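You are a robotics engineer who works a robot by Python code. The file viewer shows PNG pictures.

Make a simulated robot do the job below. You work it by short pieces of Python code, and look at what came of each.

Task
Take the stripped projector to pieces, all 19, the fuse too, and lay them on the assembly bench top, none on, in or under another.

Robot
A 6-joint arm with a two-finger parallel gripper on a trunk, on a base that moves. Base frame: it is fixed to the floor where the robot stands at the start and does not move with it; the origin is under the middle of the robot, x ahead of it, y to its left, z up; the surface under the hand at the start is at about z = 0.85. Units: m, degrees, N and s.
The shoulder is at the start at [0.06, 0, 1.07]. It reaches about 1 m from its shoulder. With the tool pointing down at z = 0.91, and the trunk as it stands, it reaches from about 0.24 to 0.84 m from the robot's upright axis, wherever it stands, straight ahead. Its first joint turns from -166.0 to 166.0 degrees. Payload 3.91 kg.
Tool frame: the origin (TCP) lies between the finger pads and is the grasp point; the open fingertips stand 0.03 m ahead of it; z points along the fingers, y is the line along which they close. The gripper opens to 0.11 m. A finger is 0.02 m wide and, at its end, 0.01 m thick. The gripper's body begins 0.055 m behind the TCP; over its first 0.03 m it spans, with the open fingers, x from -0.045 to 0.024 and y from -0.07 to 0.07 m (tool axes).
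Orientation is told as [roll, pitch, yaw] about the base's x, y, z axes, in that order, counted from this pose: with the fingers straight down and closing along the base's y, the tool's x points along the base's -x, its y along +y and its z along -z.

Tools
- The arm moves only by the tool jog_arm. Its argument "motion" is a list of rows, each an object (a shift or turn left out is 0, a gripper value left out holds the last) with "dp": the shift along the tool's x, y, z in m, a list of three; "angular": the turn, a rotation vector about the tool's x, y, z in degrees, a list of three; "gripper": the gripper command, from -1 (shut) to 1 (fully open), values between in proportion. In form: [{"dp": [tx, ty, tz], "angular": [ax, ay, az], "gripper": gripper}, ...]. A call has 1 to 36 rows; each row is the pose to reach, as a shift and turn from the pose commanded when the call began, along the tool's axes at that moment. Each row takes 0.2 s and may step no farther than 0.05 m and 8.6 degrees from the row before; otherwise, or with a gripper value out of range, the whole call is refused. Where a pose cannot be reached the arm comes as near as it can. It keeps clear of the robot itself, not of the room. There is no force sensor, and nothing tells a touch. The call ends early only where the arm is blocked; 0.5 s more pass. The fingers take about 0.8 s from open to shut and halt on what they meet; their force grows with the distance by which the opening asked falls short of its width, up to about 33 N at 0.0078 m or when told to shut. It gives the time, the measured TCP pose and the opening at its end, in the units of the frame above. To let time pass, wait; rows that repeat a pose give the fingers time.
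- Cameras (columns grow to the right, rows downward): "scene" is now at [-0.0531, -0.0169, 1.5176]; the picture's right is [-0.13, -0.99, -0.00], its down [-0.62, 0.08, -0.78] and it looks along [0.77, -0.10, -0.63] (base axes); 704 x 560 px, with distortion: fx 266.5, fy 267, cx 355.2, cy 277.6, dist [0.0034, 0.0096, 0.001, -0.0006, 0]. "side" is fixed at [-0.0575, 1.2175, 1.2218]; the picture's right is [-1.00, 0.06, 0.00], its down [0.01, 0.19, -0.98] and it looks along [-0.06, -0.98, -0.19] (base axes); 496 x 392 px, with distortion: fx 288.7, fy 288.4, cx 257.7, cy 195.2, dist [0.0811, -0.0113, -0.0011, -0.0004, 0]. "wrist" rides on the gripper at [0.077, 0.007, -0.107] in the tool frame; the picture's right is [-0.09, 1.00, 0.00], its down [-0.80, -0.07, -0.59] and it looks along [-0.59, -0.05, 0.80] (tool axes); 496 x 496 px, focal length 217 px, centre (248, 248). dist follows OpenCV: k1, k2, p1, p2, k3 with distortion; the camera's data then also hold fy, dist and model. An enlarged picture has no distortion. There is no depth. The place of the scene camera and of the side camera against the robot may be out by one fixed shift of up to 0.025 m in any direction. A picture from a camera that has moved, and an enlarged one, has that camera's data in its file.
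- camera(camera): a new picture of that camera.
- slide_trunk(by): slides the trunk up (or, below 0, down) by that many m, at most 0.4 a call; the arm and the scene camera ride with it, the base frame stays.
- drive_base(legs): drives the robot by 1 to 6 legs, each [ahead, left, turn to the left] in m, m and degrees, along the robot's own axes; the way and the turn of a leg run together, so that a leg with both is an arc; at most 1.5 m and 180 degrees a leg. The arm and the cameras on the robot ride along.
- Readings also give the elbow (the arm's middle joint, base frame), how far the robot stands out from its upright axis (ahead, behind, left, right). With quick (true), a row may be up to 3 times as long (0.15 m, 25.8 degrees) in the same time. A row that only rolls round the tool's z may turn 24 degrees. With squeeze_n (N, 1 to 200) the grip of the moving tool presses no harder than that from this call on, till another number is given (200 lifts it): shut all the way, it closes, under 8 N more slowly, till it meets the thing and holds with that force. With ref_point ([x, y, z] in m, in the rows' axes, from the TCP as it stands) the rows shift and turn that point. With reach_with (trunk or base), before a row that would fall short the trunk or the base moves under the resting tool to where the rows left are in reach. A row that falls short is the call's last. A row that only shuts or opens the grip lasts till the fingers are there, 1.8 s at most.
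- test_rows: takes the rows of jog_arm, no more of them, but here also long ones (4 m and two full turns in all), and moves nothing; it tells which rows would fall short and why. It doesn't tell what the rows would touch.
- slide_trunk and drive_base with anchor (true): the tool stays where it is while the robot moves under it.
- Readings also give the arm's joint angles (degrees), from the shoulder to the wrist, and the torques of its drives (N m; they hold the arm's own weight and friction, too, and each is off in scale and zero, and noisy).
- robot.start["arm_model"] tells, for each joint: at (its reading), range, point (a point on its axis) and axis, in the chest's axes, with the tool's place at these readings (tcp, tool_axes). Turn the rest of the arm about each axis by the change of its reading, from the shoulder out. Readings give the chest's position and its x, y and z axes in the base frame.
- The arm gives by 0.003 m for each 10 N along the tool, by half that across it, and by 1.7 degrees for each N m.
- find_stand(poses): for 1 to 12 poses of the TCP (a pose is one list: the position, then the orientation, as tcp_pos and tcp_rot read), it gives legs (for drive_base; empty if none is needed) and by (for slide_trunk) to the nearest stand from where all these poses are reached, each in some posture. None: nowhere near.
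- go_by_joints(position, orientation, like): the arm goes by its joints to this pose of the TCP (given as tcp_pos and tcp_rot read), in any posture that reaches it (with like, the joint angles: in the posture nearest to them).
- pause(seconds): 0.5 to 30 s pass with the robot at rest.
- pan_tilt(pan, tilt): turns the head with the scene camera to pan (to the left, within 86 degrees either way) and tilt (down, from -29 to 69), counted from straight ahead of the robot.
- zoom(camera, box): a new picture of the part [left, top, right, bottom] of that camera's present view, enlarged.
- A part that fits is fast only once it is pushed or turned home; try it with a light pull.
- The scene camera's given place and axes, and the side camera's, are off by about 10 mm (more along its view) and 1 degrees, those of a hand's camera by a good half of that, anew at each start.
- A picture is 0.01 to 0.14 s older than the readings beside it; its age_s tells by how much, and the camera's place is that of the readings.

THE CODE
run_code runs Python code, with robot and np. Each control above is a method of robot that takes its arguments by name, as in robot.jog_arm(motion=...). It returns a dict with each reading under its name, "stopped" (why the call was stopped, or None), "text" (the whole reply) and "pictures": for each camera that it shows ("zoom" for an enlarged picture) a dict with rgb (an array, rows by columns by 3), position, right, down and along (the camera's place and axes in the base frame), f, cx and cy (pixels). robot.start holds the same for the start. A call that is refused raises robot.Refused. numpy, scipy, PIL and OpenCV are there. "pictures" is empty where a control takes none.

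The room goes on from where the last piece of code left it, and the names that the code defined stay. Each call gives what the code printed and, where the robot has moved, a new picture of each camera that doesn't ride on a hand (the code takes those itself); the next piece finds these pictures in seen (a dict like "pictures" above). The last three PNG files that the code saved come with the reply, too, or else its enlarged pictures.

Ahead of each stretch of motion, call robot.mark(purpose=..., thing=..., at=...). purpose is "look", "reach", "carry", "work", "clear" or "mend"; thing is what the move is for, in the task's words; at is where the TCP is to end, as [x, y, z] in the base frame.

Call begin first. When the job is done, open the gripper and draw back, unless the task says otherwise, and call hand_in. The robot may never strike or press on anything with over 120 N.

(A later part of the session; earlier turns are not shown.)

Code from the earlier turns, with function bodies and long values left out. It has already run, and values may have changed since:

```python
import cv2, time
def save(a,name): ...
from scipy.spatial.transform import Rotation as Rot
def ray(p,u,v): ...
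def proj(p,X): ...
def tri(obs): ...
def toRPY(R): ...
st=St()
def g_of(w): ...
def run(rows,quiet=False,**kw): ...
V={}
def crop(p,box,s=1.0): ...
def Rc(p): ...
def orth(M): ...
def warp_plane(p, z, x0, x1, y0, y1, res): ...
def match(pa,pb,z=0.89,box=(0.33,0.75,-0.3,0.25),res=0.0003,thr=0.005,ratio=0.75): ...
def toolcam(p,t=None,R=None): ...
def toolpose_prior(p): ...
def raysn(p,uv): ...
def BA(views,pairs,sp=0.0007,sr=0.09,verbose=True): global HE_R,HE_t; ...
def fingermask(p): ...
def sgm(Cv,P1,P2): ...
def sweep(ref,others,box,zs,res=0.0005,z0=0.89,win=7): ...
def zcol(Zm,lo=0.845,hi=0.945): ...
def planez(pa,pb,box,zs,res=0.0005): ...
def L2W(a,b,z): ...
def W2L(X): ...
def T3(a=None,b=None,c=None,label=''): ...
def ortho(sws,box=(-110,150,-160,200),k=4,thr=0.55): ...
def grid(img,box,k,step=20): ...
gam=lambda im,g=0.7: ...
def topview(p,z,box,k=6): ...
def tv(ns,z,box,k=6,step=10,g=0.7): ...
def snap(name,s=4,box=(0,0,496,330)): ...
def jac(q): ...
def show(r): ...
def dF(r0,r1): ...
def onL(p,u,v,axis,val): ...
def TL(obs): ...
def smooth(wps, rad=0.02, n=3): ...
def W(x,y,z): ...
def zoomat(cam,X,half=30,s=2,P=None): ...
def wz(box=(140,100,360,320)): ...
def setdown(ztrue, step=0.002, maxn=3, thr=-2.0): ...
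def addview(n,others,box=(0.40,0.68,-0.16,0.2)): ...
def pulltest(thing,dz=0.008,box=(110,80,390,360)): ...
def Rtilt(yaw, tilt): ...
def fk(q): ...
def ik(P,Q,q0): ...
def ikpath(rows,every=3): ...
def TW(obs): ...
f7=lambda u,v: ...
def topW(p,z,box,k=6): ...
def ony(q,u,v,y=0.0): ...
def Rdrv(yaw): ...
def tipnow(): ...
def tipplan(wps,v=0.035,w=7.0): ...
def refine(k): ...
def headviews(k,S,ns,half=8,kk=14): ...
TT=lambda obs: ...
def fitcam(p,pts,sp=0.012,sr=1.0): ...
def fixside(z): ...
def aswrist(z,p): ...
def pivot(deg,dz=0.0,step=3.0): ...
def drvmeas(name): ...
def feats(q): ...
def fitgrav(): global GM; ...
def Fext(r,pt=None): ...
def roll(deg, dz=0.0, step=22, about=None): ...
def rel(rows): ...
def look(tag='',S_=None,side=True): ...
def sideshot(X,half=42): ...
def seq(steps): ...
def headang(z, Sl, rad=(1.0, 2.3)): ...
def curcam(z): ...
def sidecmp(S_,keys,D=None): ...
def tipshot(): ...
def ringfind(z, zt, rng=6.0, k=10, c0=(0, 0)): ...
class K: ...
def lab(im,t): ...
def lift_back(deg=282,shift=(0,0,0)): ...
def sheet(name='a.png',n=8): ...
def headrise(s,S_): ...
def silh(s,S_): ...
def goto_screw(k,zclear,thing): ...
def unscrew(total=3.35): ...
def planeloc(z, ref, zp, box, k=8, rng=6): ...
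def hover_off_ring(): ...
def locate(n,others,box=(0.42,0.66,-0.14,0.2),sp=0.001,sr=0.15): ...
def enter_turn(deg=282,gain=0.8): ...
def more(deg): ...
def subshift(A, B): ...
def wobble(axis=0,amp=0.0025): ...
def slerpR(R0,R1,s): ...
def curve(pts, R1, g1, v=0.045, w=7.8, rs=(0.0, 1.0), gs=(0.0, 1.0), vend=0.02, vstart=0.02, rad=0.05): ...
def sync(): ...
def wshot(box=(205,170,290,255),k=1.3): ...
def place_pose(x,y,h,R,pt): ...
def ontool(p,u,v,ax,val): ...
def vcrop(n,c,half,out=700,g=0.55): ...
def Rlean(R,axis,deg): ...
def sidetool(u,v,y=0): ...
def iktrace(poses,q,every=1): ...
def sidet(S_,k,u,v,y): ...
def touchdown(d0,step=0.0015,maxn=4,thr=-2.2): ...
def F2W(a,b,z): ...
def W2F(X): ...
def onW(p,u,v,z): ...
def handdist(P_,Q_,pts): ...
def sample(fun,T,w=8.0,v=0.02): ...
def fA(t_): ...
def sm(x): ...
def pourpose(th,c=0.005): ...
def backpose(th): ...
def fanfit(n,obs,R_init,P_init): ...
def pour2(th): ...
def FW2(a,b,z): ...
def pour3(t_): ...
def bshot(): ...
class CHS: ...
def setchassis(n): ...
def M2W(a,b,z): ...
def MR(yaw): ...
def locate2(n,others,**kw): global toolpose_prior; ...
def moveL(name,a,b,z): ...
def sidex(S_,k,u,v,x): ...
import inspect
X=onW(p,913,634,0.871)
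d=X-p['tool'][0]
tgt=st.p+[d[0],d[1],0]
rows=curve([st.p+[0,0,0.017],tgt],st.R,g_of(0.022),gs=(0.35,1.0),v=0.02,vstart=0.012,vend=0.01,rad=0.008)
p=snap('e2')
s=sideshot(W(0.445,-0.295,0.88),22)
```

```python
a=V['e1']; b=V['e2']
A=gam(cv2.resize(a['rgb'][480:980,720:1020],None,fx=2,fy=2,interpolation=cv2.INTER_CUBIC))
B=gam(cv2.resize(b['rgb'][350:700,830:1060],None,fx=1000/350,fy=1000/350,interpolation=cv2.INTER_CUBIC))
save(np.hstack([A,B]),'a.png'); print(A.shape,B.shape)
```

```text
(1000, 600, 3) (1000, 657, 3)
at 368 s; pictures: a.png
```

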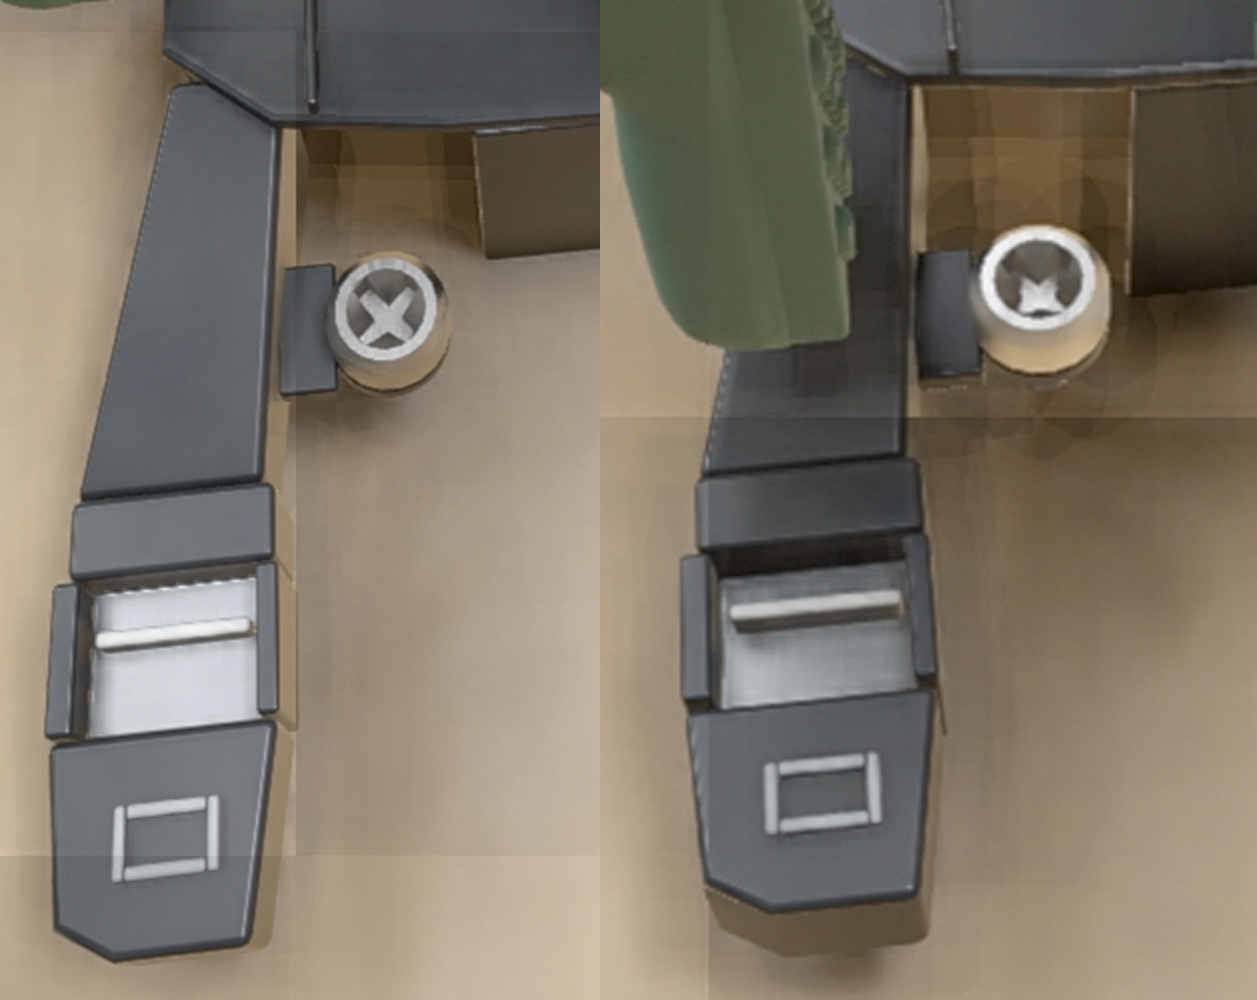

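```python
k2=1000/350
def T2(u1,v1,u2,v2): 
    X,e=tri([(a,720+u1/2,480+v1/2),(b,830+(u2-600)/k2,350+v2/k2)]); return (X*1000).round(1),e
for n,q in dict(head=(385,311,1036,276),noz_top=(276,124,908,83),noz_mid=(263,476,903,456),noz_midL=(84,497,703,473),ear1=(286,267,919,252),ear2=(337,390,979,372),wall=(474,131,1132,90),rib=(313,108,953,68),blk=(273,487,918,461),blk2=(274,722,931,692),end=(118,960,768,911)).items(): print(n,*T2(*q))
print(b['tool'][0])
```

```text
head [ 441.9 -298.5  874.7] [0.0005, 0.0005]
noz_top [ 434.6 -285.   877.5] [0.0005, 0.0005]
noz_mid [ 432.7 -307.3  868.8] [0.0005, 0.0005]
noz_midL [ 420.2 -307.6  869.2] [0.0006, 0.0006]
ear1 [ 434.4 -292.8  869. ] [0.0004, 0.0004]
ear2 [ 437.9 -302.   868.9] [0.0005, 0.0005]
wall [ 449.2 -287.1  877.9] [0.0004, 0.0004]
rib [ 437.5 -284.2  877.8] [0.0003, 0.0003]
blk [ 433.6 -308.5  870.5] [0.0004, 0.0004]
blk2 [ 433.4 -322.4  868.3] [0.0004, 0.0004]
end [ 423.6 -334.   867.5] [0.0006, 0.0006]
[ 0.4433 -0.2974  0.9151]
at 368 s; pictures: none, as the robot has not moved
```

```python
HD=W(0.4419,-0.2985,0.8747)
Rg=Rtilt(110,-9)
off=st.p-b['tool'][0]; print(off)
def tcp_for(zb): return W(HD[0],HD[1],zb)-Rg@np.array([-0.0055,0,0.030])
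tg=tcp_for(0.8775)+off; print(tg)
robot.mark(purpose='reach',thing='duct screw',at=[float(x) for x in tcp_for(0.8722)])
rows=curve([tg+[0,0,0.005],tg],Rg,g_of(0.015),gs=(0,0.4),rs=(0,0.75),v=0.01,vstart=0.008,vend=0.004,rad=0.004)
for r_ in rows: print((r_[0]*1000).round(1),round((r_[2]+1)*55,1))
r=run(rows,squeeze_n=12)
p=snap('e3')
s=sideshot(W(0.445,-0.295,0.88),22); save(s['rgb'],'a.png')
im=gam(p['rgb']).copy()
P_,Q_=p['tool']
for X,c in [(HD,(255,0,0)),(P_+Q_@np.array([-0.0055,0,0.030]),(0,255,0))]:
    u,v=proj(p,[X])[0]; cv2.circle(im,(int(u),int(v)),2,c,-1)
save(cv2.resize(im[200:650,750:1250],None,fx=2.2,fy=2.2,interpolation=cv2.INTER_CUBIC),'b.png')
print(p['tool'][0],Q_.T@(HD-P_))
```

```text
[-0.0031 -0.0015  0.0024]
[ 0.4423 -0.3095  0.9086]
[ 440.8 -302.2  916.3] 18.1
[ 441.5 -305.5  915.1] 15.0
[ 442.1 -308.5  913.5] 15.0
[ 442.3 -309.5  908.6] 15.0
t 369.3 L [-103.7 -294.4  907.5] pos [0.4447, -0.3072, 0.9075] rot [0.0, -9.4, 110.2] w 0.02 stop None 
  err mm [ 2.4  2.3 -1.1] J [33.3, 48.2, 0.0, 83.9, 6.7, 55.6, -147.8] T [1.43, -22.1, 0.25, -5.9, -0.67, 0.16, 0.1]
[ 0.4448 -0.307   0.9069] [-0.0036 -0.0002  0.0332]
at 369 s; pictures: scene, side, a.png, b.png
```

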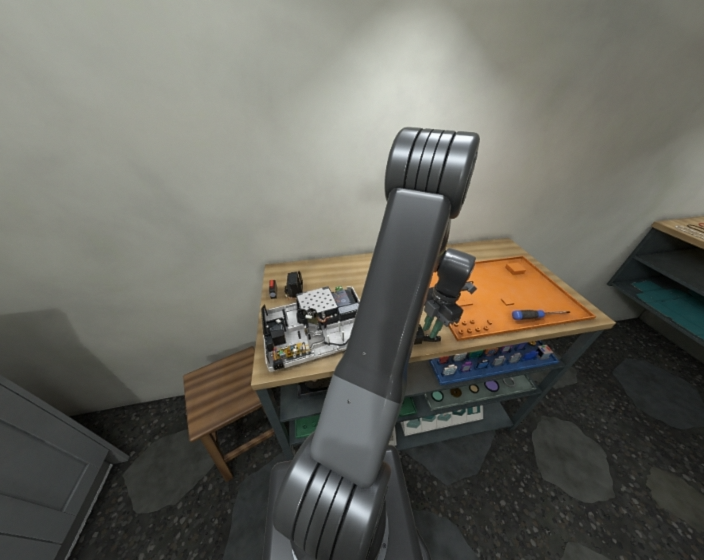

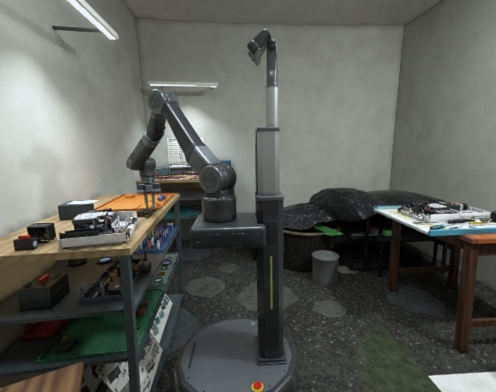

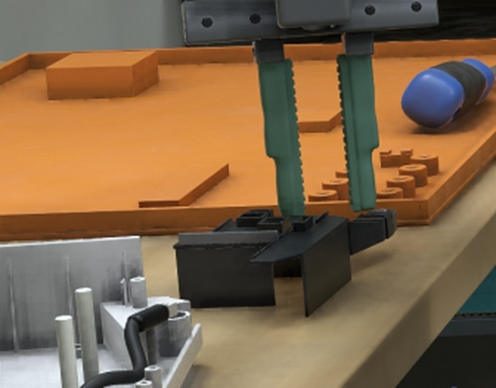

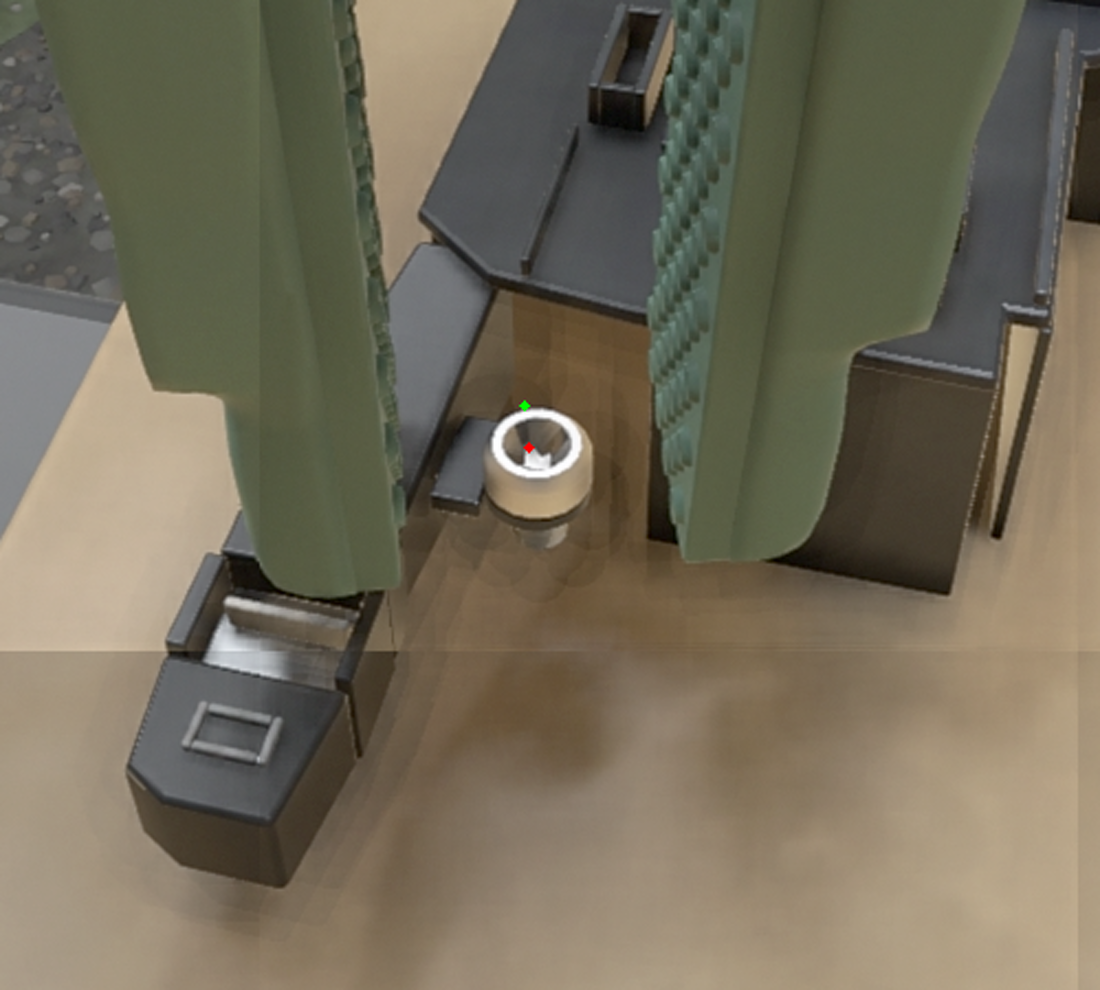

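```python
d=Rg@np.array([0.0013,0.0004,0])+[0,0,-0.0052]
r0=st.last
rows=[(st.p+d*[1,1,0.25],st.R,g_of(0.015)),(st.p+d*[1,1,0.65],st.R,g_of(0.015)),(st.p+d,st.R,g_of(0.015))]
r=run(rows); print(dF(r0,r))
p=snap('e4')
s=sideshot(W(0.445,-0.295,0.88),22); save(s['rgb'],'a.png')
im=gam(p['rgb']).copy()
P_,Q_=p['tool']
for X,c in [(HD,(255,0,0)),(P_+Q_@np.array([-0.0055,0,0.030]),(0,255,0)),(W(.4236,-.334,.8675),(255,0,0)),(W(.4375,-.2842,.8778),(255,0,0))]:
    u,v=proj(p,[X])[0]; cv2.circle(im,(int(u),int(v)),2,c,-1)
save(cv2.resize(im[200:650,750:1250],None,fx=2.2,fy=2.2,interpolation=cv2.INTER_CUBIC),'b.png')
print(p['tool'][0],Q_.T@(HD-P_))
```

```text
t 371.1 L [-104.3 -295.9  901.9] pos [0.4444, -0.3088, 0.9019] rot [0.3, -9.2, 110.3] w 0.0147 stop None 
  err mm [ 2.   2.1 -1.3] J [33.4, 48.7, 0.0, 83.8, 6.4, 55.1, -147.8] T [0.71, -22.43, 0.54, -5.48, -0.68, 0.11, 0.06]
[ 0.1  0.3 -0. ]
[ 0.4447 -0.3088  0.9019] [-0.0062 -0.0011  0.0286]
at 371 s; pictures: scene, side, a.png, b.png
```

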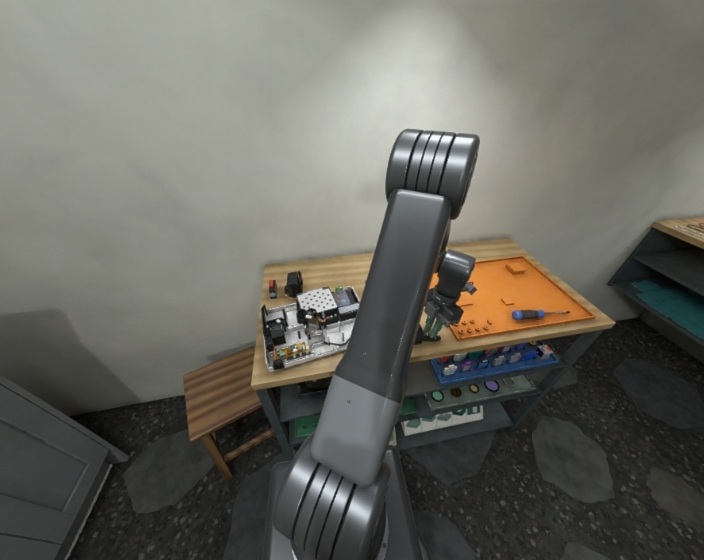

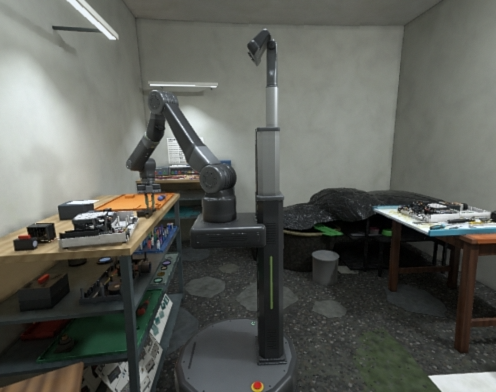

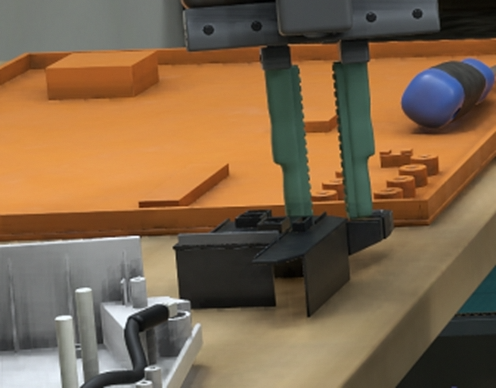

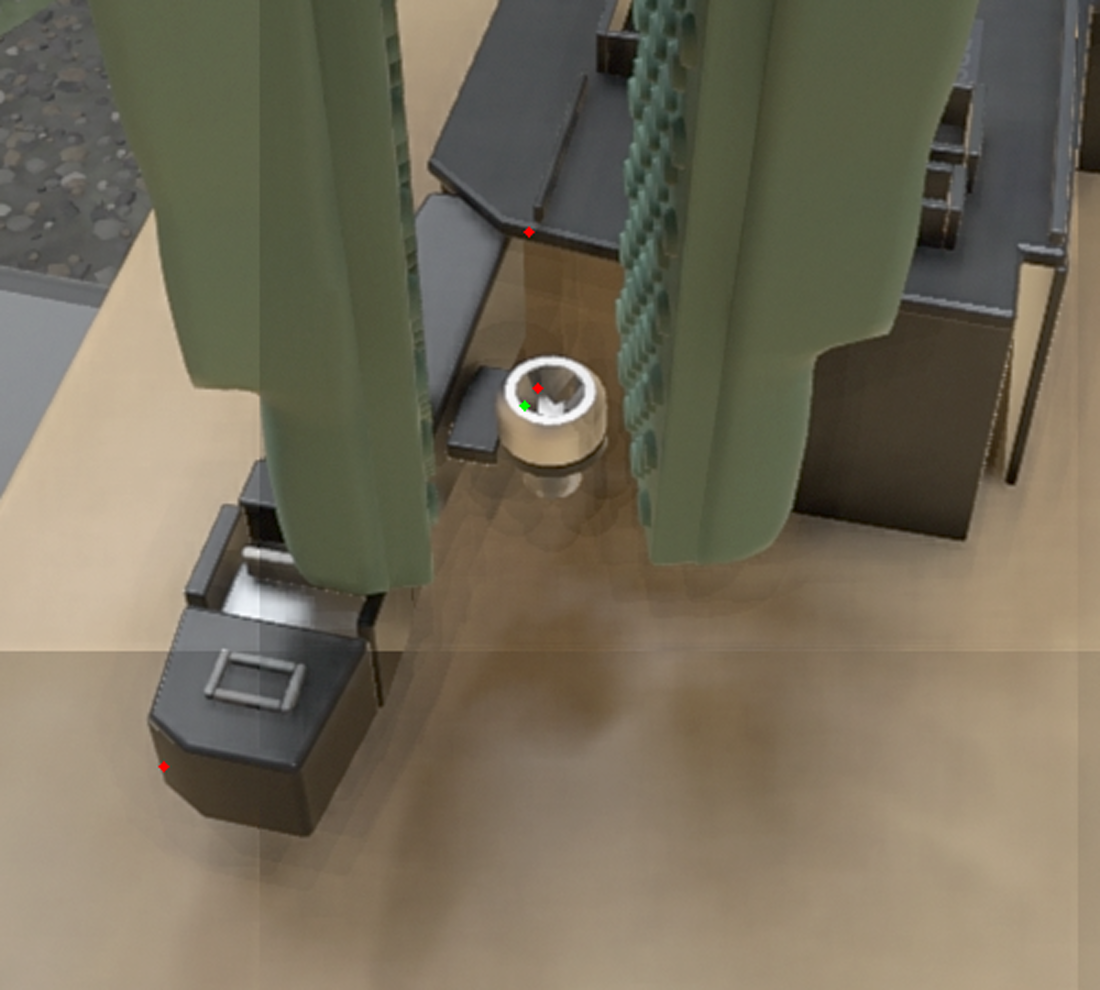

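```python
d=Rg@np.array([-0.0003,0.0005,0])+[0,0,-0.0014]
r0=st.last
r=run([(st.p+d,st.R,st.g)]); print(dF(r0,r))
i1=wshot((205,60,300,155),1.3)
s1=sideshot(W(0.445,-0.295,0.88),22)['rgb']
save(np.hstack([i1]),'a.png'); save(s1,'b.png')
```

```text
t 371.5 L [-103.7 -296.2  901.5] pos [0.445, -0.309, 0.9015] rot [0.3, -9.2, 110.3] w 0.0148 stop None 
  err mm [ 3.2  1.8 -0.4] J [33.4, 48.8, 0.0, 83.8, 6.4, 55.0, -147.8] T [0.43, -21.84, 0.86, -5.15, -0.62, 0.06, 0.11]
[ 0.1  0.2 -1.3]
at 372 s; pictures: scene, side, a.png, b.png
```

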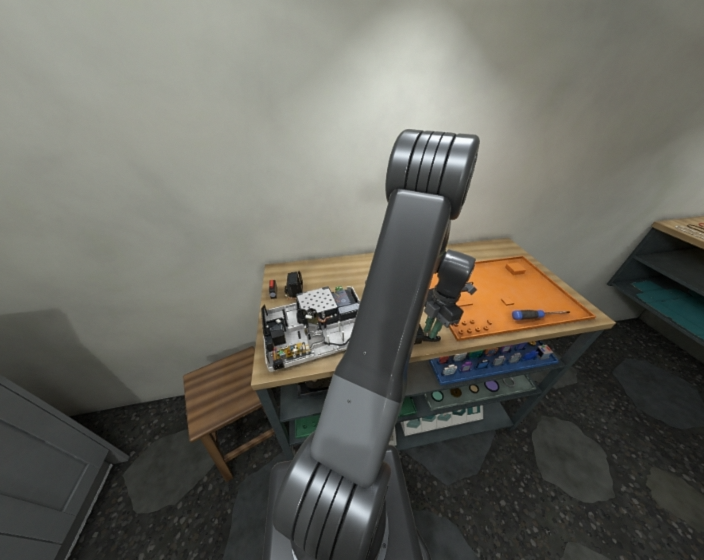

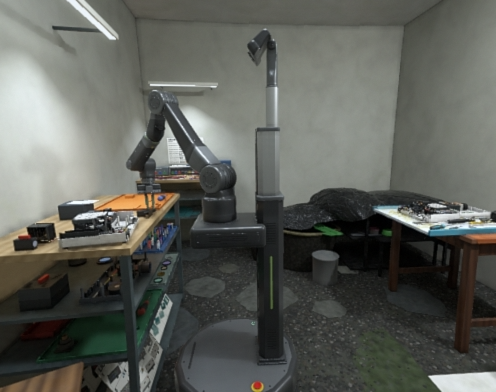

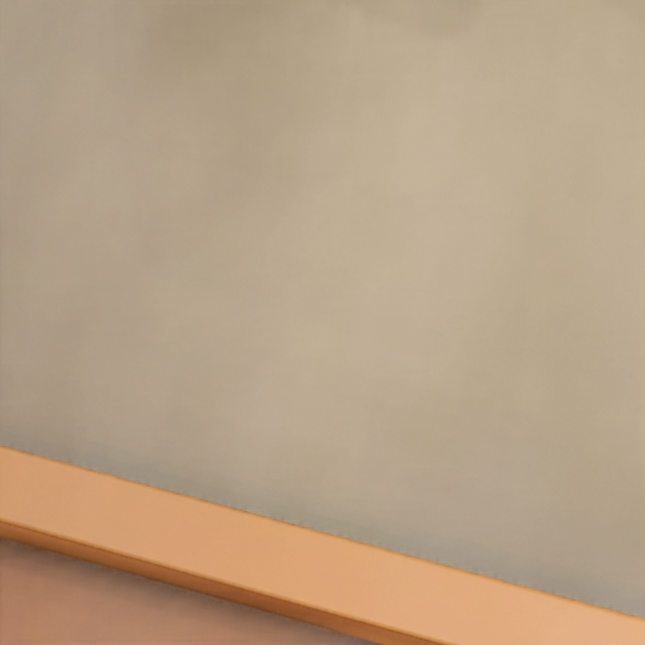

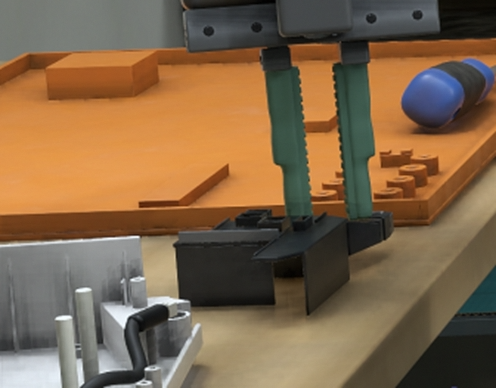

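```python
i0=wshot(k=1.2)
save(i0,'a.png')
```

```text
at 372 s; pictures: a.png
```

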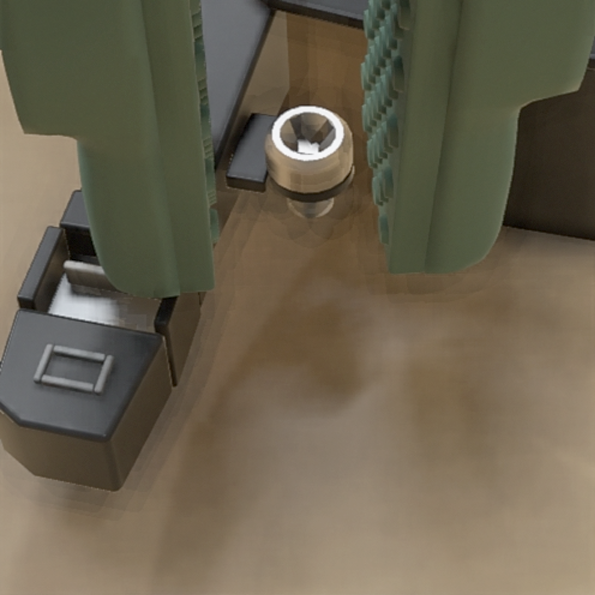

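```python
r=run([(st.p,st.R,-1.0)],squeeze_n=12)
i1=wshot(k=1.2)
s1=sideshot(W(0.445,-0.295,0.88),22)['rgb']
save(np.hstack([i0,i1]),'a.png'); save(s1,'b.png')
```

```text
t 372.7 L [-104.  -295.9  901.6] pos [0.4446, -0.3087, 0.9016] rot [0.0, -9.3, 110.4] w 0.0007 stop None 
  err mm [ 2.8  2.1 -0.3] J [33.5, 48.7, 0.0, 83.9, 6.6, 55.0, -148.0] T [0.54, -21.06, 0.43, -5.38, -0.68, 0.15, 0.13]
at 373 s; pictures: scene, side, a.png, b.png
```

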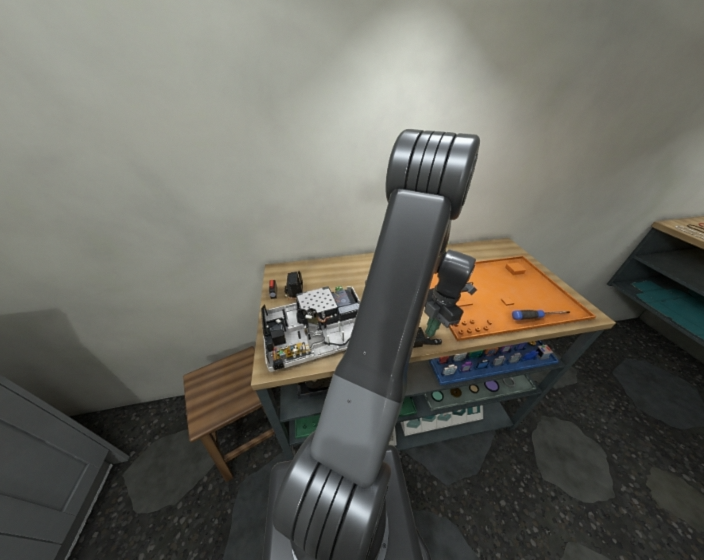

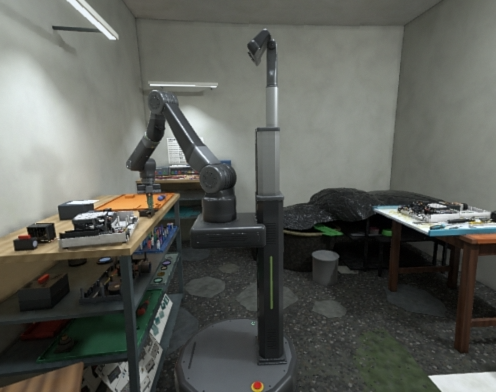

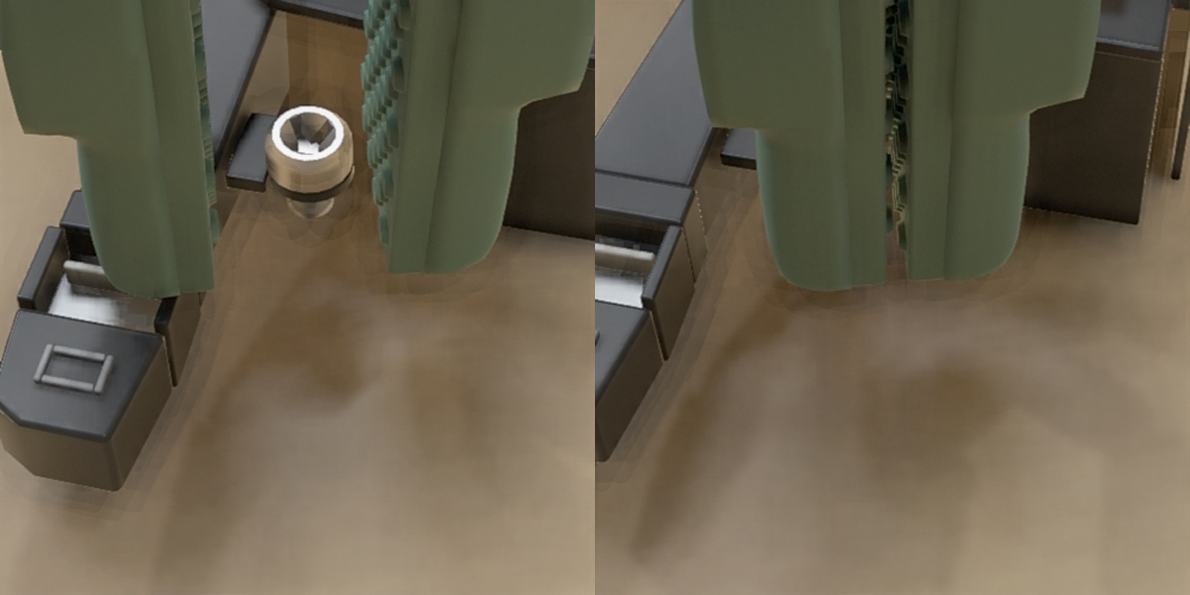

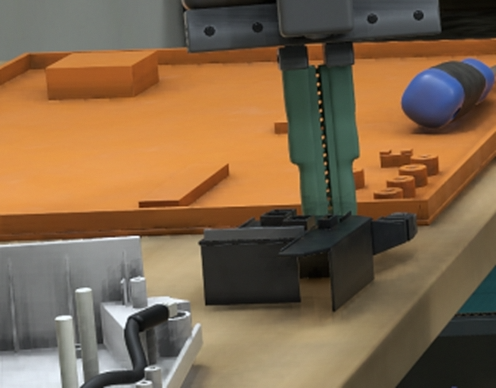

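```python
robot.mark(purpose='mend',thing='duct screw',at=[0.444,-0.309,0.912])
r=run([(st.p+[0,0,0.005],st.R,-1.0),(st.p+[0,0,0.010],st.R,g_of(0.010)),(st.p+[0,0,0.011],st.R,g_of(0.020))])
p=snap('e5')
s=sideshot(W(0.445,-0.295,0.88),22); save(s['rgb'],'a.png')
im=gam(p['rgb']).copy()
save(cv2.resize(im[100:700,650:1300],None,fx=1.8,fy=1.8,interpolation=cv2.INTER_CUBIC),'b.png')
```

```text
t 373.9 L [-102.6 -295.8  911.6] pos [0.446, -0.3084, 0.9116] rot [0.1, -9.4, 110.4] w 0.0196 stop None 
  err mm [ 4.2  2.4 -1.3] J [33.5, 47.8, 0.0, 83.5, 6.5, 56.5, -147.8] T [-0.19, -21.6, 0.44, -5.88, -0.7, 0.11, 0.19]
at 374 s; pictures: scene, side, a.png, b.png
```

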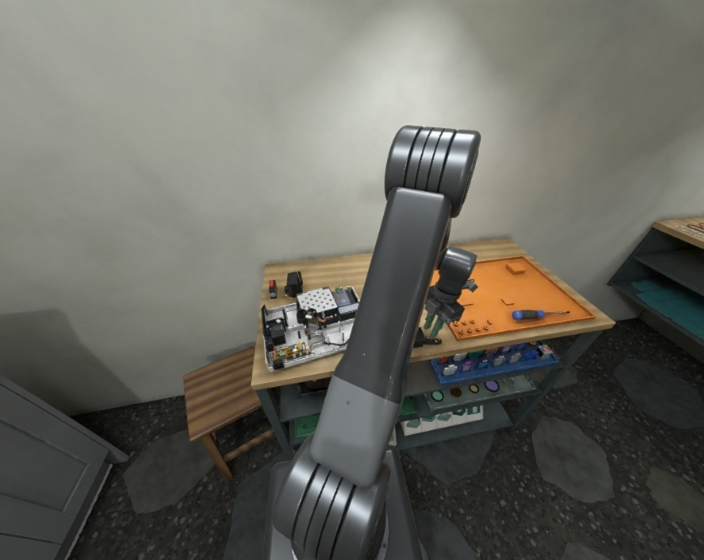

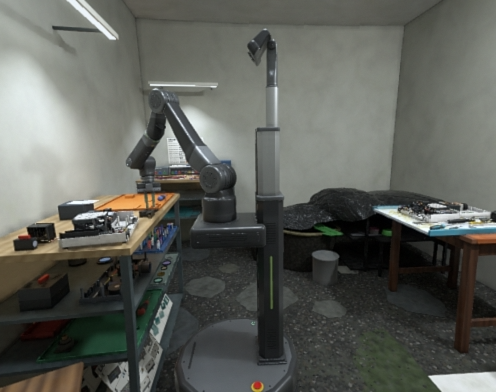

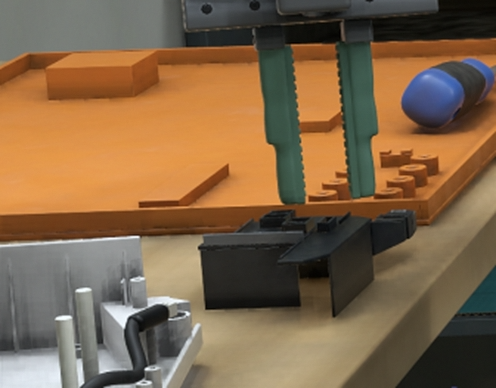

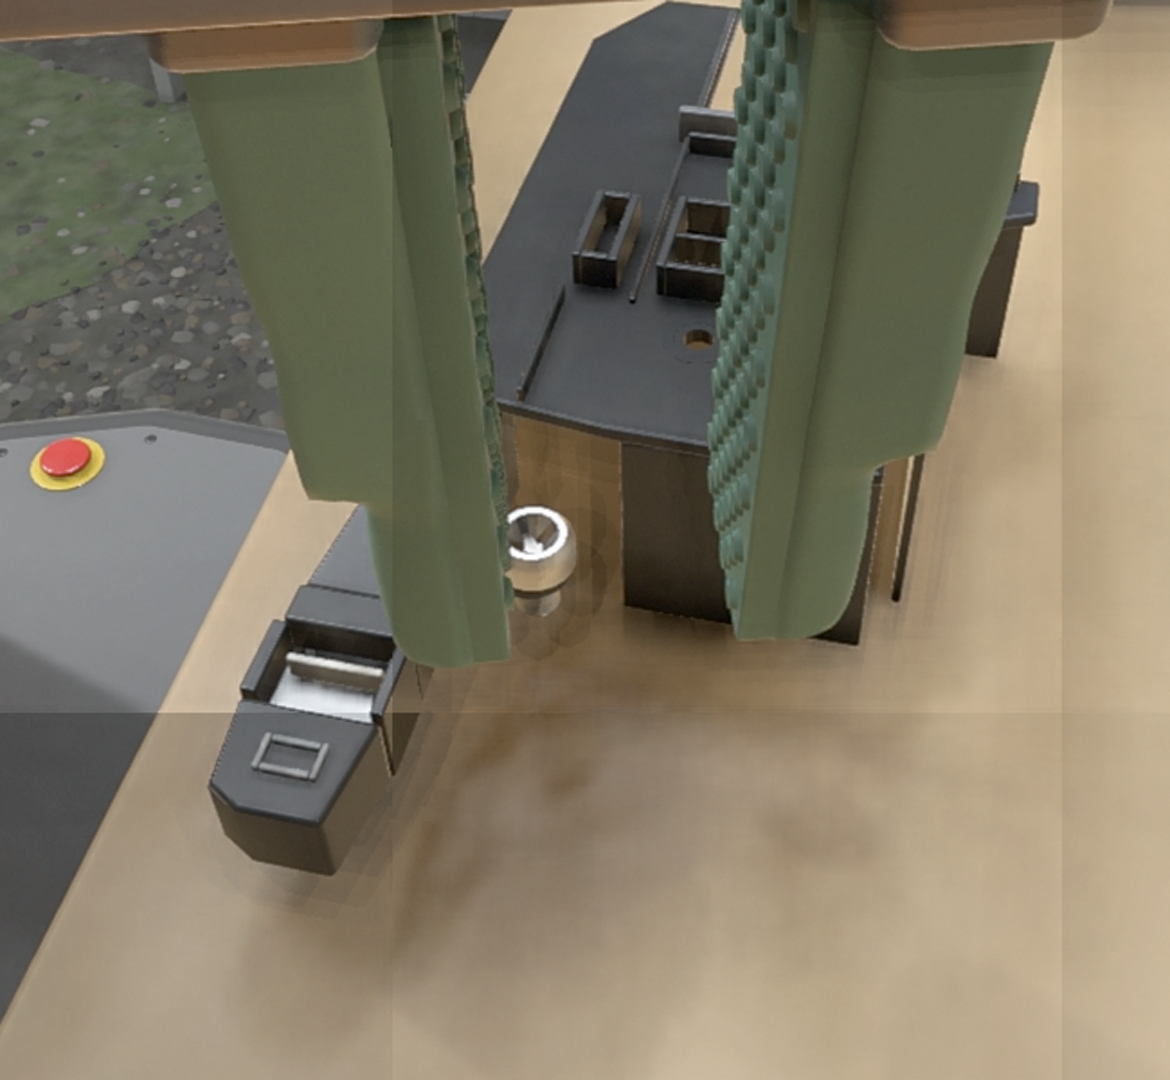

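```python
p=V['e5']
def e5(u,v,z): return onW(p,650+u/1.8,100+v/1.8,z)*1000
old=dict(head=(441.9,-298.5,874.7),wall=(449.2,-287.1,877.9),rib=(437.5,-284.2,877.8),end=(423.6,-334,867.5),blk2=(433.4,-322.4,868.3))
new=dict(head=e5(535,529,.8747),wall=e5(622,443,.8779),rib=e5(523,398,.8778),end=e5(240,811,.8675),blk2=e5(376,722,.8683))
for k in old: print(k,new[k].round(1),(new[k]-old[k]).round(1))
# plate front edge in the old pose
for u,v in [(1110-750+600,250+293),(1295-750+600,250+278),(1200-750+600,250+287),(1020-750+600,250+291)]: print((onW(V['e1'],u,v,0.8779)*1000).round(1))
print(V['e4']['tool'][0],toRPY(V['e4']['tool'][1]))
```

```text
head [ 433.3 -296.1  874.7] [-8.6  2.4  0. ]
wall [ 439.7 -284.8  877.9] [-9.5  2.3  0. ]
rib [ 427.3 -280.6  877.8] [-10.2   3.6   0. ]
end [ 414.4 -330.9  867.5] [-9.2  3.1  0. ]
blk2 [ 423.6 -318.8  868.3] [-9.8  3.6  0. ]
[ 450.  -287.   877.9]
[ 477.5 -287.2  877.9]
[ 463.3 -287.3  877.9]
[ 436.9 -285.5  877.9]
[ 0.4447 -0.3088  0.9019] [  0.2356  -9.2196 110.2897]
at 374 s; pictures: none, as the robot has not moved
```

```python
H0=np.array([441.9,-298.5,874.7])
def noz(x,y):
    z=np.where(y>-308.5,877.7+(y+285)*7/23.5,np.where(y>-313,870.7,870.7+(y+313)*0.2))
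    return np.where((x<434.8+0.06*(y+285))&(x>419)&(y<-284),z,800.)
def pose(th,be,le):
    Q=Rtilt(90+th,be); c=-Q[:,1]; wv=np.array([-np.sin(np.radians(th)),np.cos(np.radians(th)),0])
    return Rlean(Q,wv,le)
gx,gy=np.meshgrid(np.linspace(-10,10,21),np.linspace(0,10,11))
def evalp(th,be,le,w0,op=13.):
    Q=pose(th,be,le)
    # bottom-plane point on the screw's axis has tool x=-10+w0 ; find lowest z
    base=np.array([-10+w0,0,30.])
    pts=[]
    for o in (op,8.0):
        pts.append(np.stack([gx.ravel(),o/2+gy.ravel(),np.full(gx.size,30.)],1))
    Lp=(np.vstack(pts)-base)@Q.T+[H0[0],H0[1],0]
    zb=np.max(noz(Lp[:,0],Lp[:,1])-Lp[:,2])
    # right finger edge against the wall
    rp=np.array([[x,-op/2-y,z] for x in(-10,10) for y in (0,5,10) for z in np.linspace(15,30,16)]); Rp=(rp-base)@Q.T+[H0[0],H0[1],zb]
    m=Rp[:,2]<879; cl=np.min(np.where(Rp[m,0]>450,-287.2,-285.5-(Rp[m,0]-436.9)*0.125)-Rp[m,1])
    zl=zb+(Q@[0,4.25,0])[2]; zr=zb+(Q@[0,-4.25,0])[2]
    return zb,874.7-zl,874.7-zr,cl
print('earlier',np.round(evalp(20,-9,0,3.8,14.7),1))
res=[]
for th in range(10,46,5):
  for be in range(-20,31,5):
    for le in (0,5,10,15,20):
      for w0 in (2.5,3.5):
        zb,ol,orr,cl=evalp(th,be,le,w0)
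        if cl>1.2 and orr<4.3: res.append((round(ol,2),round(orr,2),round(cl,1),th,be,le,w0,round(zb,1)))
res.sort(reverse=True)
for r_ in res[:14]: print(r_)
for r_ in [x for x in res if x[6]==3.5][:6]: print(r_)
```

```text
earlier [873.4   1.3   1.3   1.8]
(np.float64(2.64), np.float64(4.11), np.float64(2.2), 25, -15, 10, 2.5, np.float64(871.3))
(np.float64(2.48), np.float64(3.95), np.float64(1.3), 25, -15, 10, 3.5, np.float64(871.5))
(np.float64(2.42), np.float64(3.9), np.float64(3.4), 20, -15, 10, 2.5, np.float64(871.5))
(np.float64(2.42), np.float64(3.89), np.float64(2.2), 25, -10, 10, 2.5, np.float64(871.5))
(np.float64(2.34), np.float64(3.08), np.float64(2.1), 25, -15, 5, 2.5, np.float64(872.0))
(np.float64(2.27), np.float64(3.74), np.float64(2.5), 20, -15, 10, 3.5, np.float64(871.7))
(np.float64(2.22), np.float64(2.97), np.float64(1.3), 25, -15, 5, 3.5, np.float64(872.1))
(np.float64(2.21), np.float64(3.69), np.float64(4.7), 15, -15, 10, 2.5, np.float64(871.7))
(np.float64(2.21), np.float64(3.68), np.float64(3.4), 20, -10, 10, 2.5, np.float64(871.8))
(np.float64(2.2), np.float64(3.68), np.float64(2.2), 25, -5, 10, 2.5, np.float64(871.8))
(np.float64(2.17), np.float64(3.65), np.float64(1.3), 25, -10, 10, 3.5, np.float64(871.8))
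(np.float64(2.11), np.float64(2.86), np.float64(2.1), 25, -10, 5, 2.5, np.float64(872.2))
(np.float64(2.1), np.float64(3.57), np.float64(2.2), 25, -20, 10, 2.5, np.float64(871.9))
(np.float64(2.1), np.float64(3.57), np.float64(1.4), 25, -20, 10, 3.5, np.float64(871.9))
(np.float64(2.48), np.float64(3.95), np.float64(1.3), 25, -15, 10, 3.5, np.float64(871.5))
(np.float64(2.27), np.float64(3.74), np.float64(2.5), 20, -15, 10, 3.5, np.float64(871.7))
(np.float64(2.22), np.float64(2.97), np.float64(1.3), 25, -15, 5, 3.5, np.float64(872.1))
(np.float64(2.17), np.float64(3.65), np.float64(1.3), 25, -10, 10, 3.5, np.float64(871.8))
(np.float64(2.1), np.float64(3.57), np.float64(1.4), 25, -20, 10, 3.5, np.float64(871.9))
(np.float64(2.06), np.float64(3.54), np.float64(3.8), 15, -15, 10, 3.5, np.float64(871.9))
at 374 s; pictures: none, as the robot has not moved
```

```python
print(np.round(evalp(23,-14,11,3.0),2))
Rg=pose(23,-14,11); print(toRPY(Rg))
HD=W(0.4326,-0.2957,0.8747)
off=st.p-V['e5']['tool'][0]; print(off)
off=np.array([-0.003,-0.002,0.001])
def tcp_for(zb): return W(HD[0],HD[1],zb)-Rg@np.array([-0.007,0,0.030])
tg=tcp_for(0.8768)+off; print(tg,st.p)
robot.mark(purpose='mend',thing='duct screw',at=[float(x) for x in tcp_for(0.8714)])
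rows=curve([tg+[0,0,0.004],tg],Rg,g_of(0.014),gs=(0,0.3),rs=(0,0.7),v=0.006,vstart=0.006,vend=0.003,rad=0.003,w=5)
for r_ in rows: print((r_[0]*1000).round(1),round((r_[2]+1)*55,1))
r=run(rows,squeeze_n=12)
def look(n):
    p=snap(n)
    s=sideshot(W(0.44,-0.295,0.88),22); save(s['rgb'],'a.png'); p['side']=s['rgb']
    im=gam(p['rgb']).copy(); P_,Q_=p['tool']
    for X,c in [(HD,(255,0,0)),(P_+Q_@np.array([-0.007,0,0.030]),(0,255,0))]:
        u,v=proj(p,[X])[0]; cv2.circle(im,(int(u),int(v)),2,c,-1)
    save(cv2.resize(im[200:650,750:1250],None,fx=2.2,fy=2.2,interpolation=cv2.INTER_CUBIC),'b.png')
    print(p['tool'][0],Q_.T@(HD-P_))
look('e6')
```

```text
[871.34   2.55   4.17   2.24]
[ 11.3282 -13.7377 110.2763]
[-0.0041 -0.002   0.0013]
[ 0.4399 -0.3086  0.9047] [ 0.4418 -0.3108  0.9129]
[ 440.8 -309.7  910.8] 14.4
[ 440.1 -308.8  908.6] 14.0
[ 439.9 -308.6  904.7] 14.0
t 375.3 L [-106.1 -294.8  903.6] pos [0.4424, -0.308, 0.9036] rot [11.4, -14.1, 110.3] w 0.0196 stop None 
  err mm [ 2.5  0.6 -1.1] J [31.1, 52.1, 0.0, 78.8, -0.4, 67.0, -142.5] T [0.61, -23.09, 0.39, -5.19, -0.74, 0.39, 0.02]
[ 0.4422 -0.3082  0.9035] [-0.0076 -0.0016  0.0319]
at 375 s; pictures: scene, side, a.png, b.png
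```

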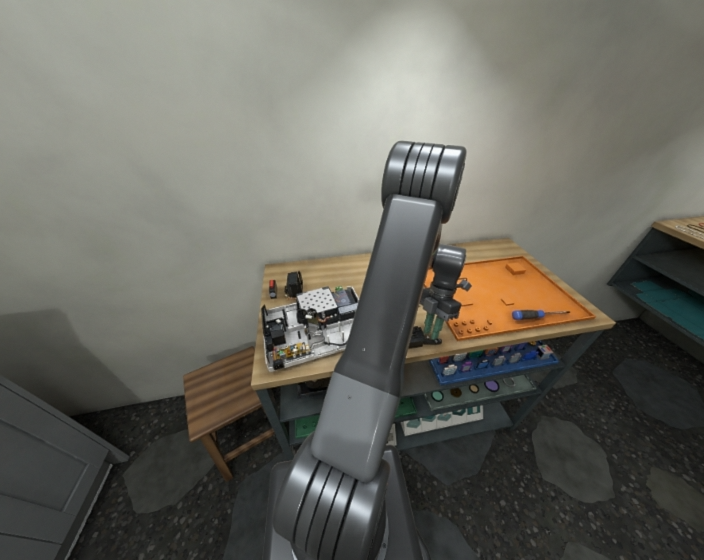

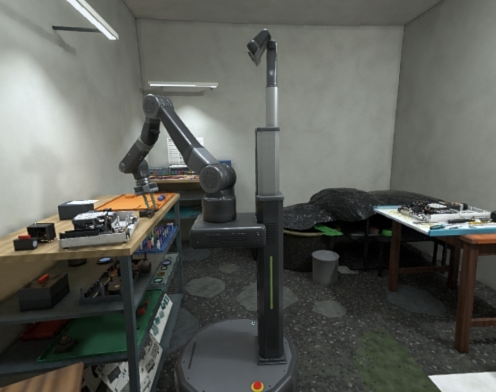

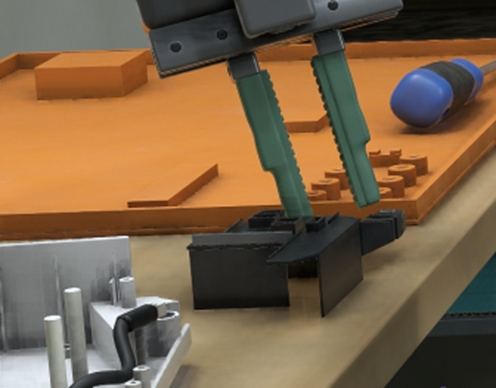

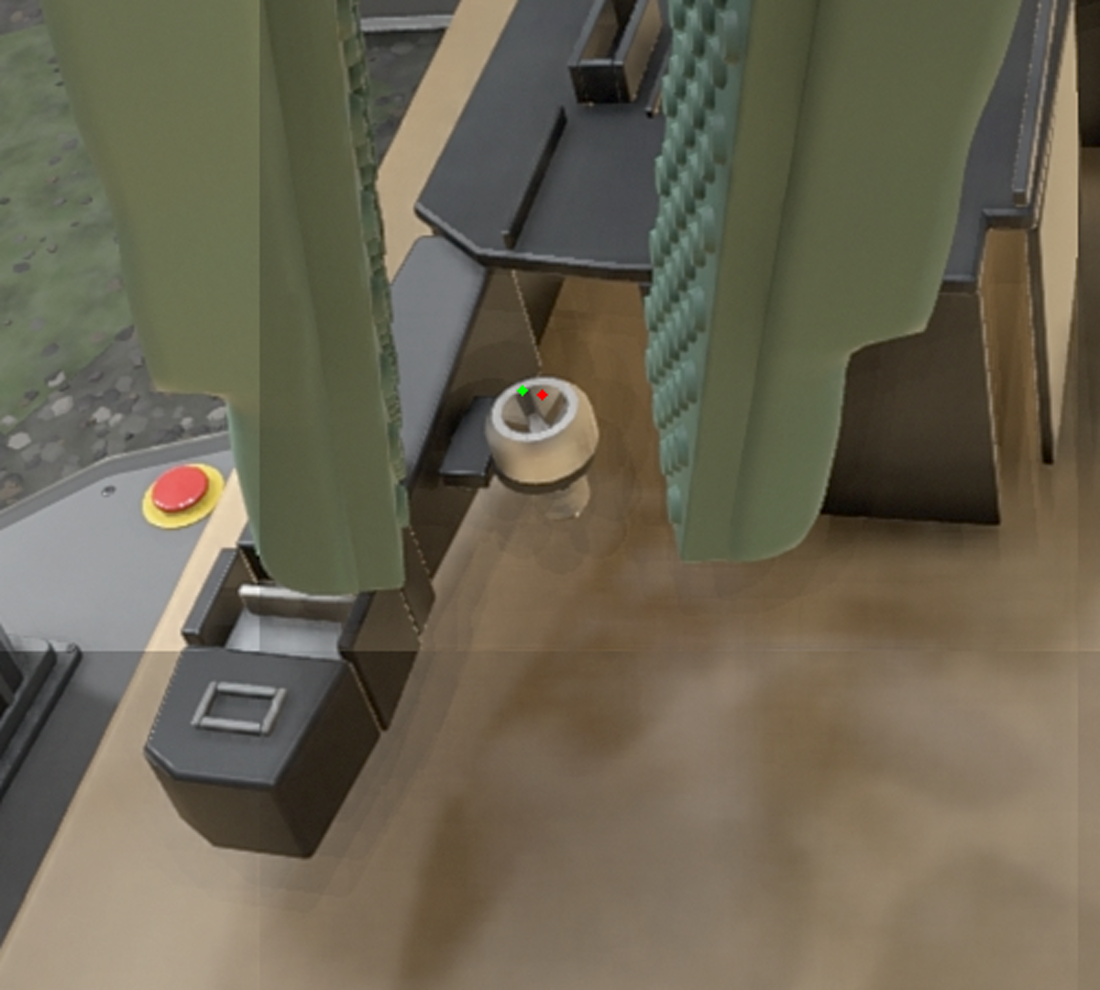

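```python
from scipy.optimize import least_squares
CP=dict(head=(441.9,-298.5,874.7),noz=(434.6,-285,877.5),blk2=(433.4,-322.4,868.3),end=(423.6,-334,867.5),rib=(437.5,-284.2,877.8))
def coverfit(n,px,wz_=1.0):
    p=V[n]; ks=list(px); X0=np.array([CP[k] for k in ks]); uv=np.array([[750+px[k][0]/2.2,200+px[k][1]/2.2] for k in ks])
    def T(q,X): return ((X-H0)@Rot.from_euler('z',q[3],degrees=True).as_matrix().T+H0+q[:3])/1000
    f=lambda q: np.r_[(np.array(proj(p,T(q,X0)))-uv).ravel(),q[2]*wz_]
    s=least_squares(f,[-9,3,0,0]); print(n,s.x.round(2),s.fun.round(1))
    P_,Q_=p['tool']; Hh=T(s.x,H0[None])[0]; print('  head',Hh.round(4),'in tool',(Q_.T@(Hh-P_)*1000).round(1)); return Hh
coverfit('e4',dict(head=(550,390),noz=(504,236),blk2=(364,643),end=(187,754),rib=(540,217)))
coverfit('e3',dict(head=(536,443),noz=(494,287),blk2=(342,692),end=(165,805),rib=(526,270)))
Hh=coverfit('e6',dict(head=(534,410),noz=(485,268),blk2=(343,661),end=(177,782),rib=(508,246)))
print('want in tool',(Rg.T@np.array([0,0,874.7-871.34])+[-7,0,30]).round(1))
```

```text
e4 [ 0.5   2.   -1.1   0.36] [-0.2 -4.1  0.6 -2.4 -0.2  1.3 -0.3  0.4  0.2  4.7 -1.1]
  head [ 0.4424 -0.2965  0.8736] in tool [-7.7 -2.3 29.9]
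e3 [-0.09  1.54 -0.14 -0.75] [-1.2 -3.9 -0.1 -2.1  0.4  2.3 -0.2 -0.6  1.1  4.3 -0.1]
  head [ 0.4418 -0.297   0.8746] in tool [-5.  -0.7 33.6]
e6 [-11.46   3.31  -1.11  -0.15] [-5.4 -4.9 -0.1 -2.5  1.3  3.   0.1 -0.1  4.2  4.2 -1.1]
  head [ 0.4304 -0.2952  0.8736] in tool [-8.5 -0.1 33.6]
want in tool [-7.8  0.6 26.8]
at 375 s; pictures: none, as the robot has not moved
```

```python
O={}
O['e1']={k:(720+u/2,480+v/2) for k,(u,v) in dict(head=(385,311),noz=(276,124),blk2=(274,722),end=(118,960),rib=(313,108),ear2=(337,390),ear1=(286,267),mid=(263,476),blk=(273,487),ear3=(281,393),sq=(165,838)).items()}
O['e2']={k:(830+(u-600)/k2,350+v/k2) for k,(u,v) in dict(head=(1036,276),noz=(908,83),blk2=(931,692),end=(768,911),rib=(953,68),ear2=(979,372),ear1=(919,252),mid=(903,456),blk=(918,461),ear3=(919,376),sq=(822,793)).items()}
cv=lambda d:{k:(750+u/2.2,200+v/2.2) for k,(u,v) in d.items()}
O['e3']=cv(dict(head=(536,443),noz=(494,287),blk2=(342,692),end=(165,805),ear1=(468,420),ear3=(433,496),ear2=(479,501),sq=(232,733)))
O['e4']=cv(dict(head=(550,390),noz=(504,236),blk2=(364,643),end=(187,754),ear1=(481,367),ear3=(448,445),ear2=(494,450),sq=(255,680)))
O['e6']=cv(dict(head=(534,410),noz=(485,268),blk2=(343,661),end=(177,782),ear1=(470,399),ear3=(441,475),ear2=(487,475),sq=(239,707)))
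names=sorted({k for o in O.values() for k in o}); vs=list(O)
X0={k:tri([(V[n],*O[n][k]) for n in('e1','e2')])[0]*1000 for k in names}
def res(q):
    X={k:q[3*i:3*i+3] for i,k in enumerate(names)}; o=3*len(names); out=[]
    for j,n in enumerate(vs):
        d=q[o+6*j:o+6*j+6]; Rm=Rot.from_rotvec(np.radians(d[3:])).as_matrix()
        Y=np.array([(Rm@(X[k]-H0)+H0+d[:3])/1000 for k in O[n]])
        out+=list((np.array(proj(V[n],Y))-np.array(list(O[n].values()))).ravel()/0.7)
        out+=list(d[3:]/np.array([.25,.25,.25 if n!='e6' else 3]))+list(d[:3]/np.array([0.8,0.8,0.8] if n!='e6' else [30,30,0.8]))
    return np.array(out)
q0=np.r_[np.concatenate([X0[k] for k in names]),np.zeros(6*len(vs))]; q0[-6:-4]=[-10,3]
s=least_squares(res,q0); print(np.sqrt(np.mean(s.fun**2)))
for i,k in enumerate(names): print(k,s.x[3*i:3*i+3].round(1),X0[k].round(1))
o=3*len(names); hi=names.index('head')
for j,n in enumerate(vs):
    d=s.x[o+6*j:o+6*j+6]; Hh=(Rot.from_rotvec(np.radians(d[3:])).as_matrix()@(s.x[3*hi:3*hi+3]-H0)+H0+d[:3])/1000; P_,Q_=V[n]['tool']
    print(n,d.round(2),'head in tool',(Q_.T@(Hh-P_)*1000).round(1))
```

```text
0.8412920051570352
blk [ 433.9 -308.3  871. ] [ 433.6 -308.5  870.5]
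blk2 [ 433.8 -322.4  870.2] [ 433.4 -322.4  868.3]
ear1 [ 434.5 -292.6  869. ] [ 434.4 -292.8  869. ]
ear2 [ 438.3 -301.7  869.3] [ 437.9 -302.   868.9]
ear3 [ 434.2 -301.4  868.7] [ 433.9 -301.8  868.8]
end [ 424.2 -333.9  869.2] [ 423.6 -334.   867.5]
head [ 442.1 -297.5  873.2] [ 441.9 -298.5  874.7]
mid [ 433.  -307.1  869.3] [ 432.7 -307.3  868.8]
noz [ 434.8 -284.4  876.9] [ 434.6 -285.   877.5]
rib [ 437.7 -283.5  877.2] [ 437.5 -284.2  877.8]
sq [ 427.4 -328.   871. ] [ 426.8 -328.2  869.6]
e1 [ 0.11 -0.38 -0.68  0.07 -0.02 -0.02] head in tool [37.5 14.9 27.3]
e2 [-0.63 -0.75  1.04  0.08  0.05 -0.25] head in tool [ 1.   1.6 40.9]
e3 [ 0.02  0.22  0.7  -0.1  -0.06 -0.28] head in tool [-4.4 -0.9 34.1]
e4 [ 0.5   0.92 -0.62  0.19 -0.13  0.55] head in tool [-7.3 -2.4 30.9]
e6 [-11.01   2.06  -0.44  -0.24   0.15   0.95] head in tool [-7.8 -0.7 34.1]
at 375 s; pictures: none, as the robot has not moved
```

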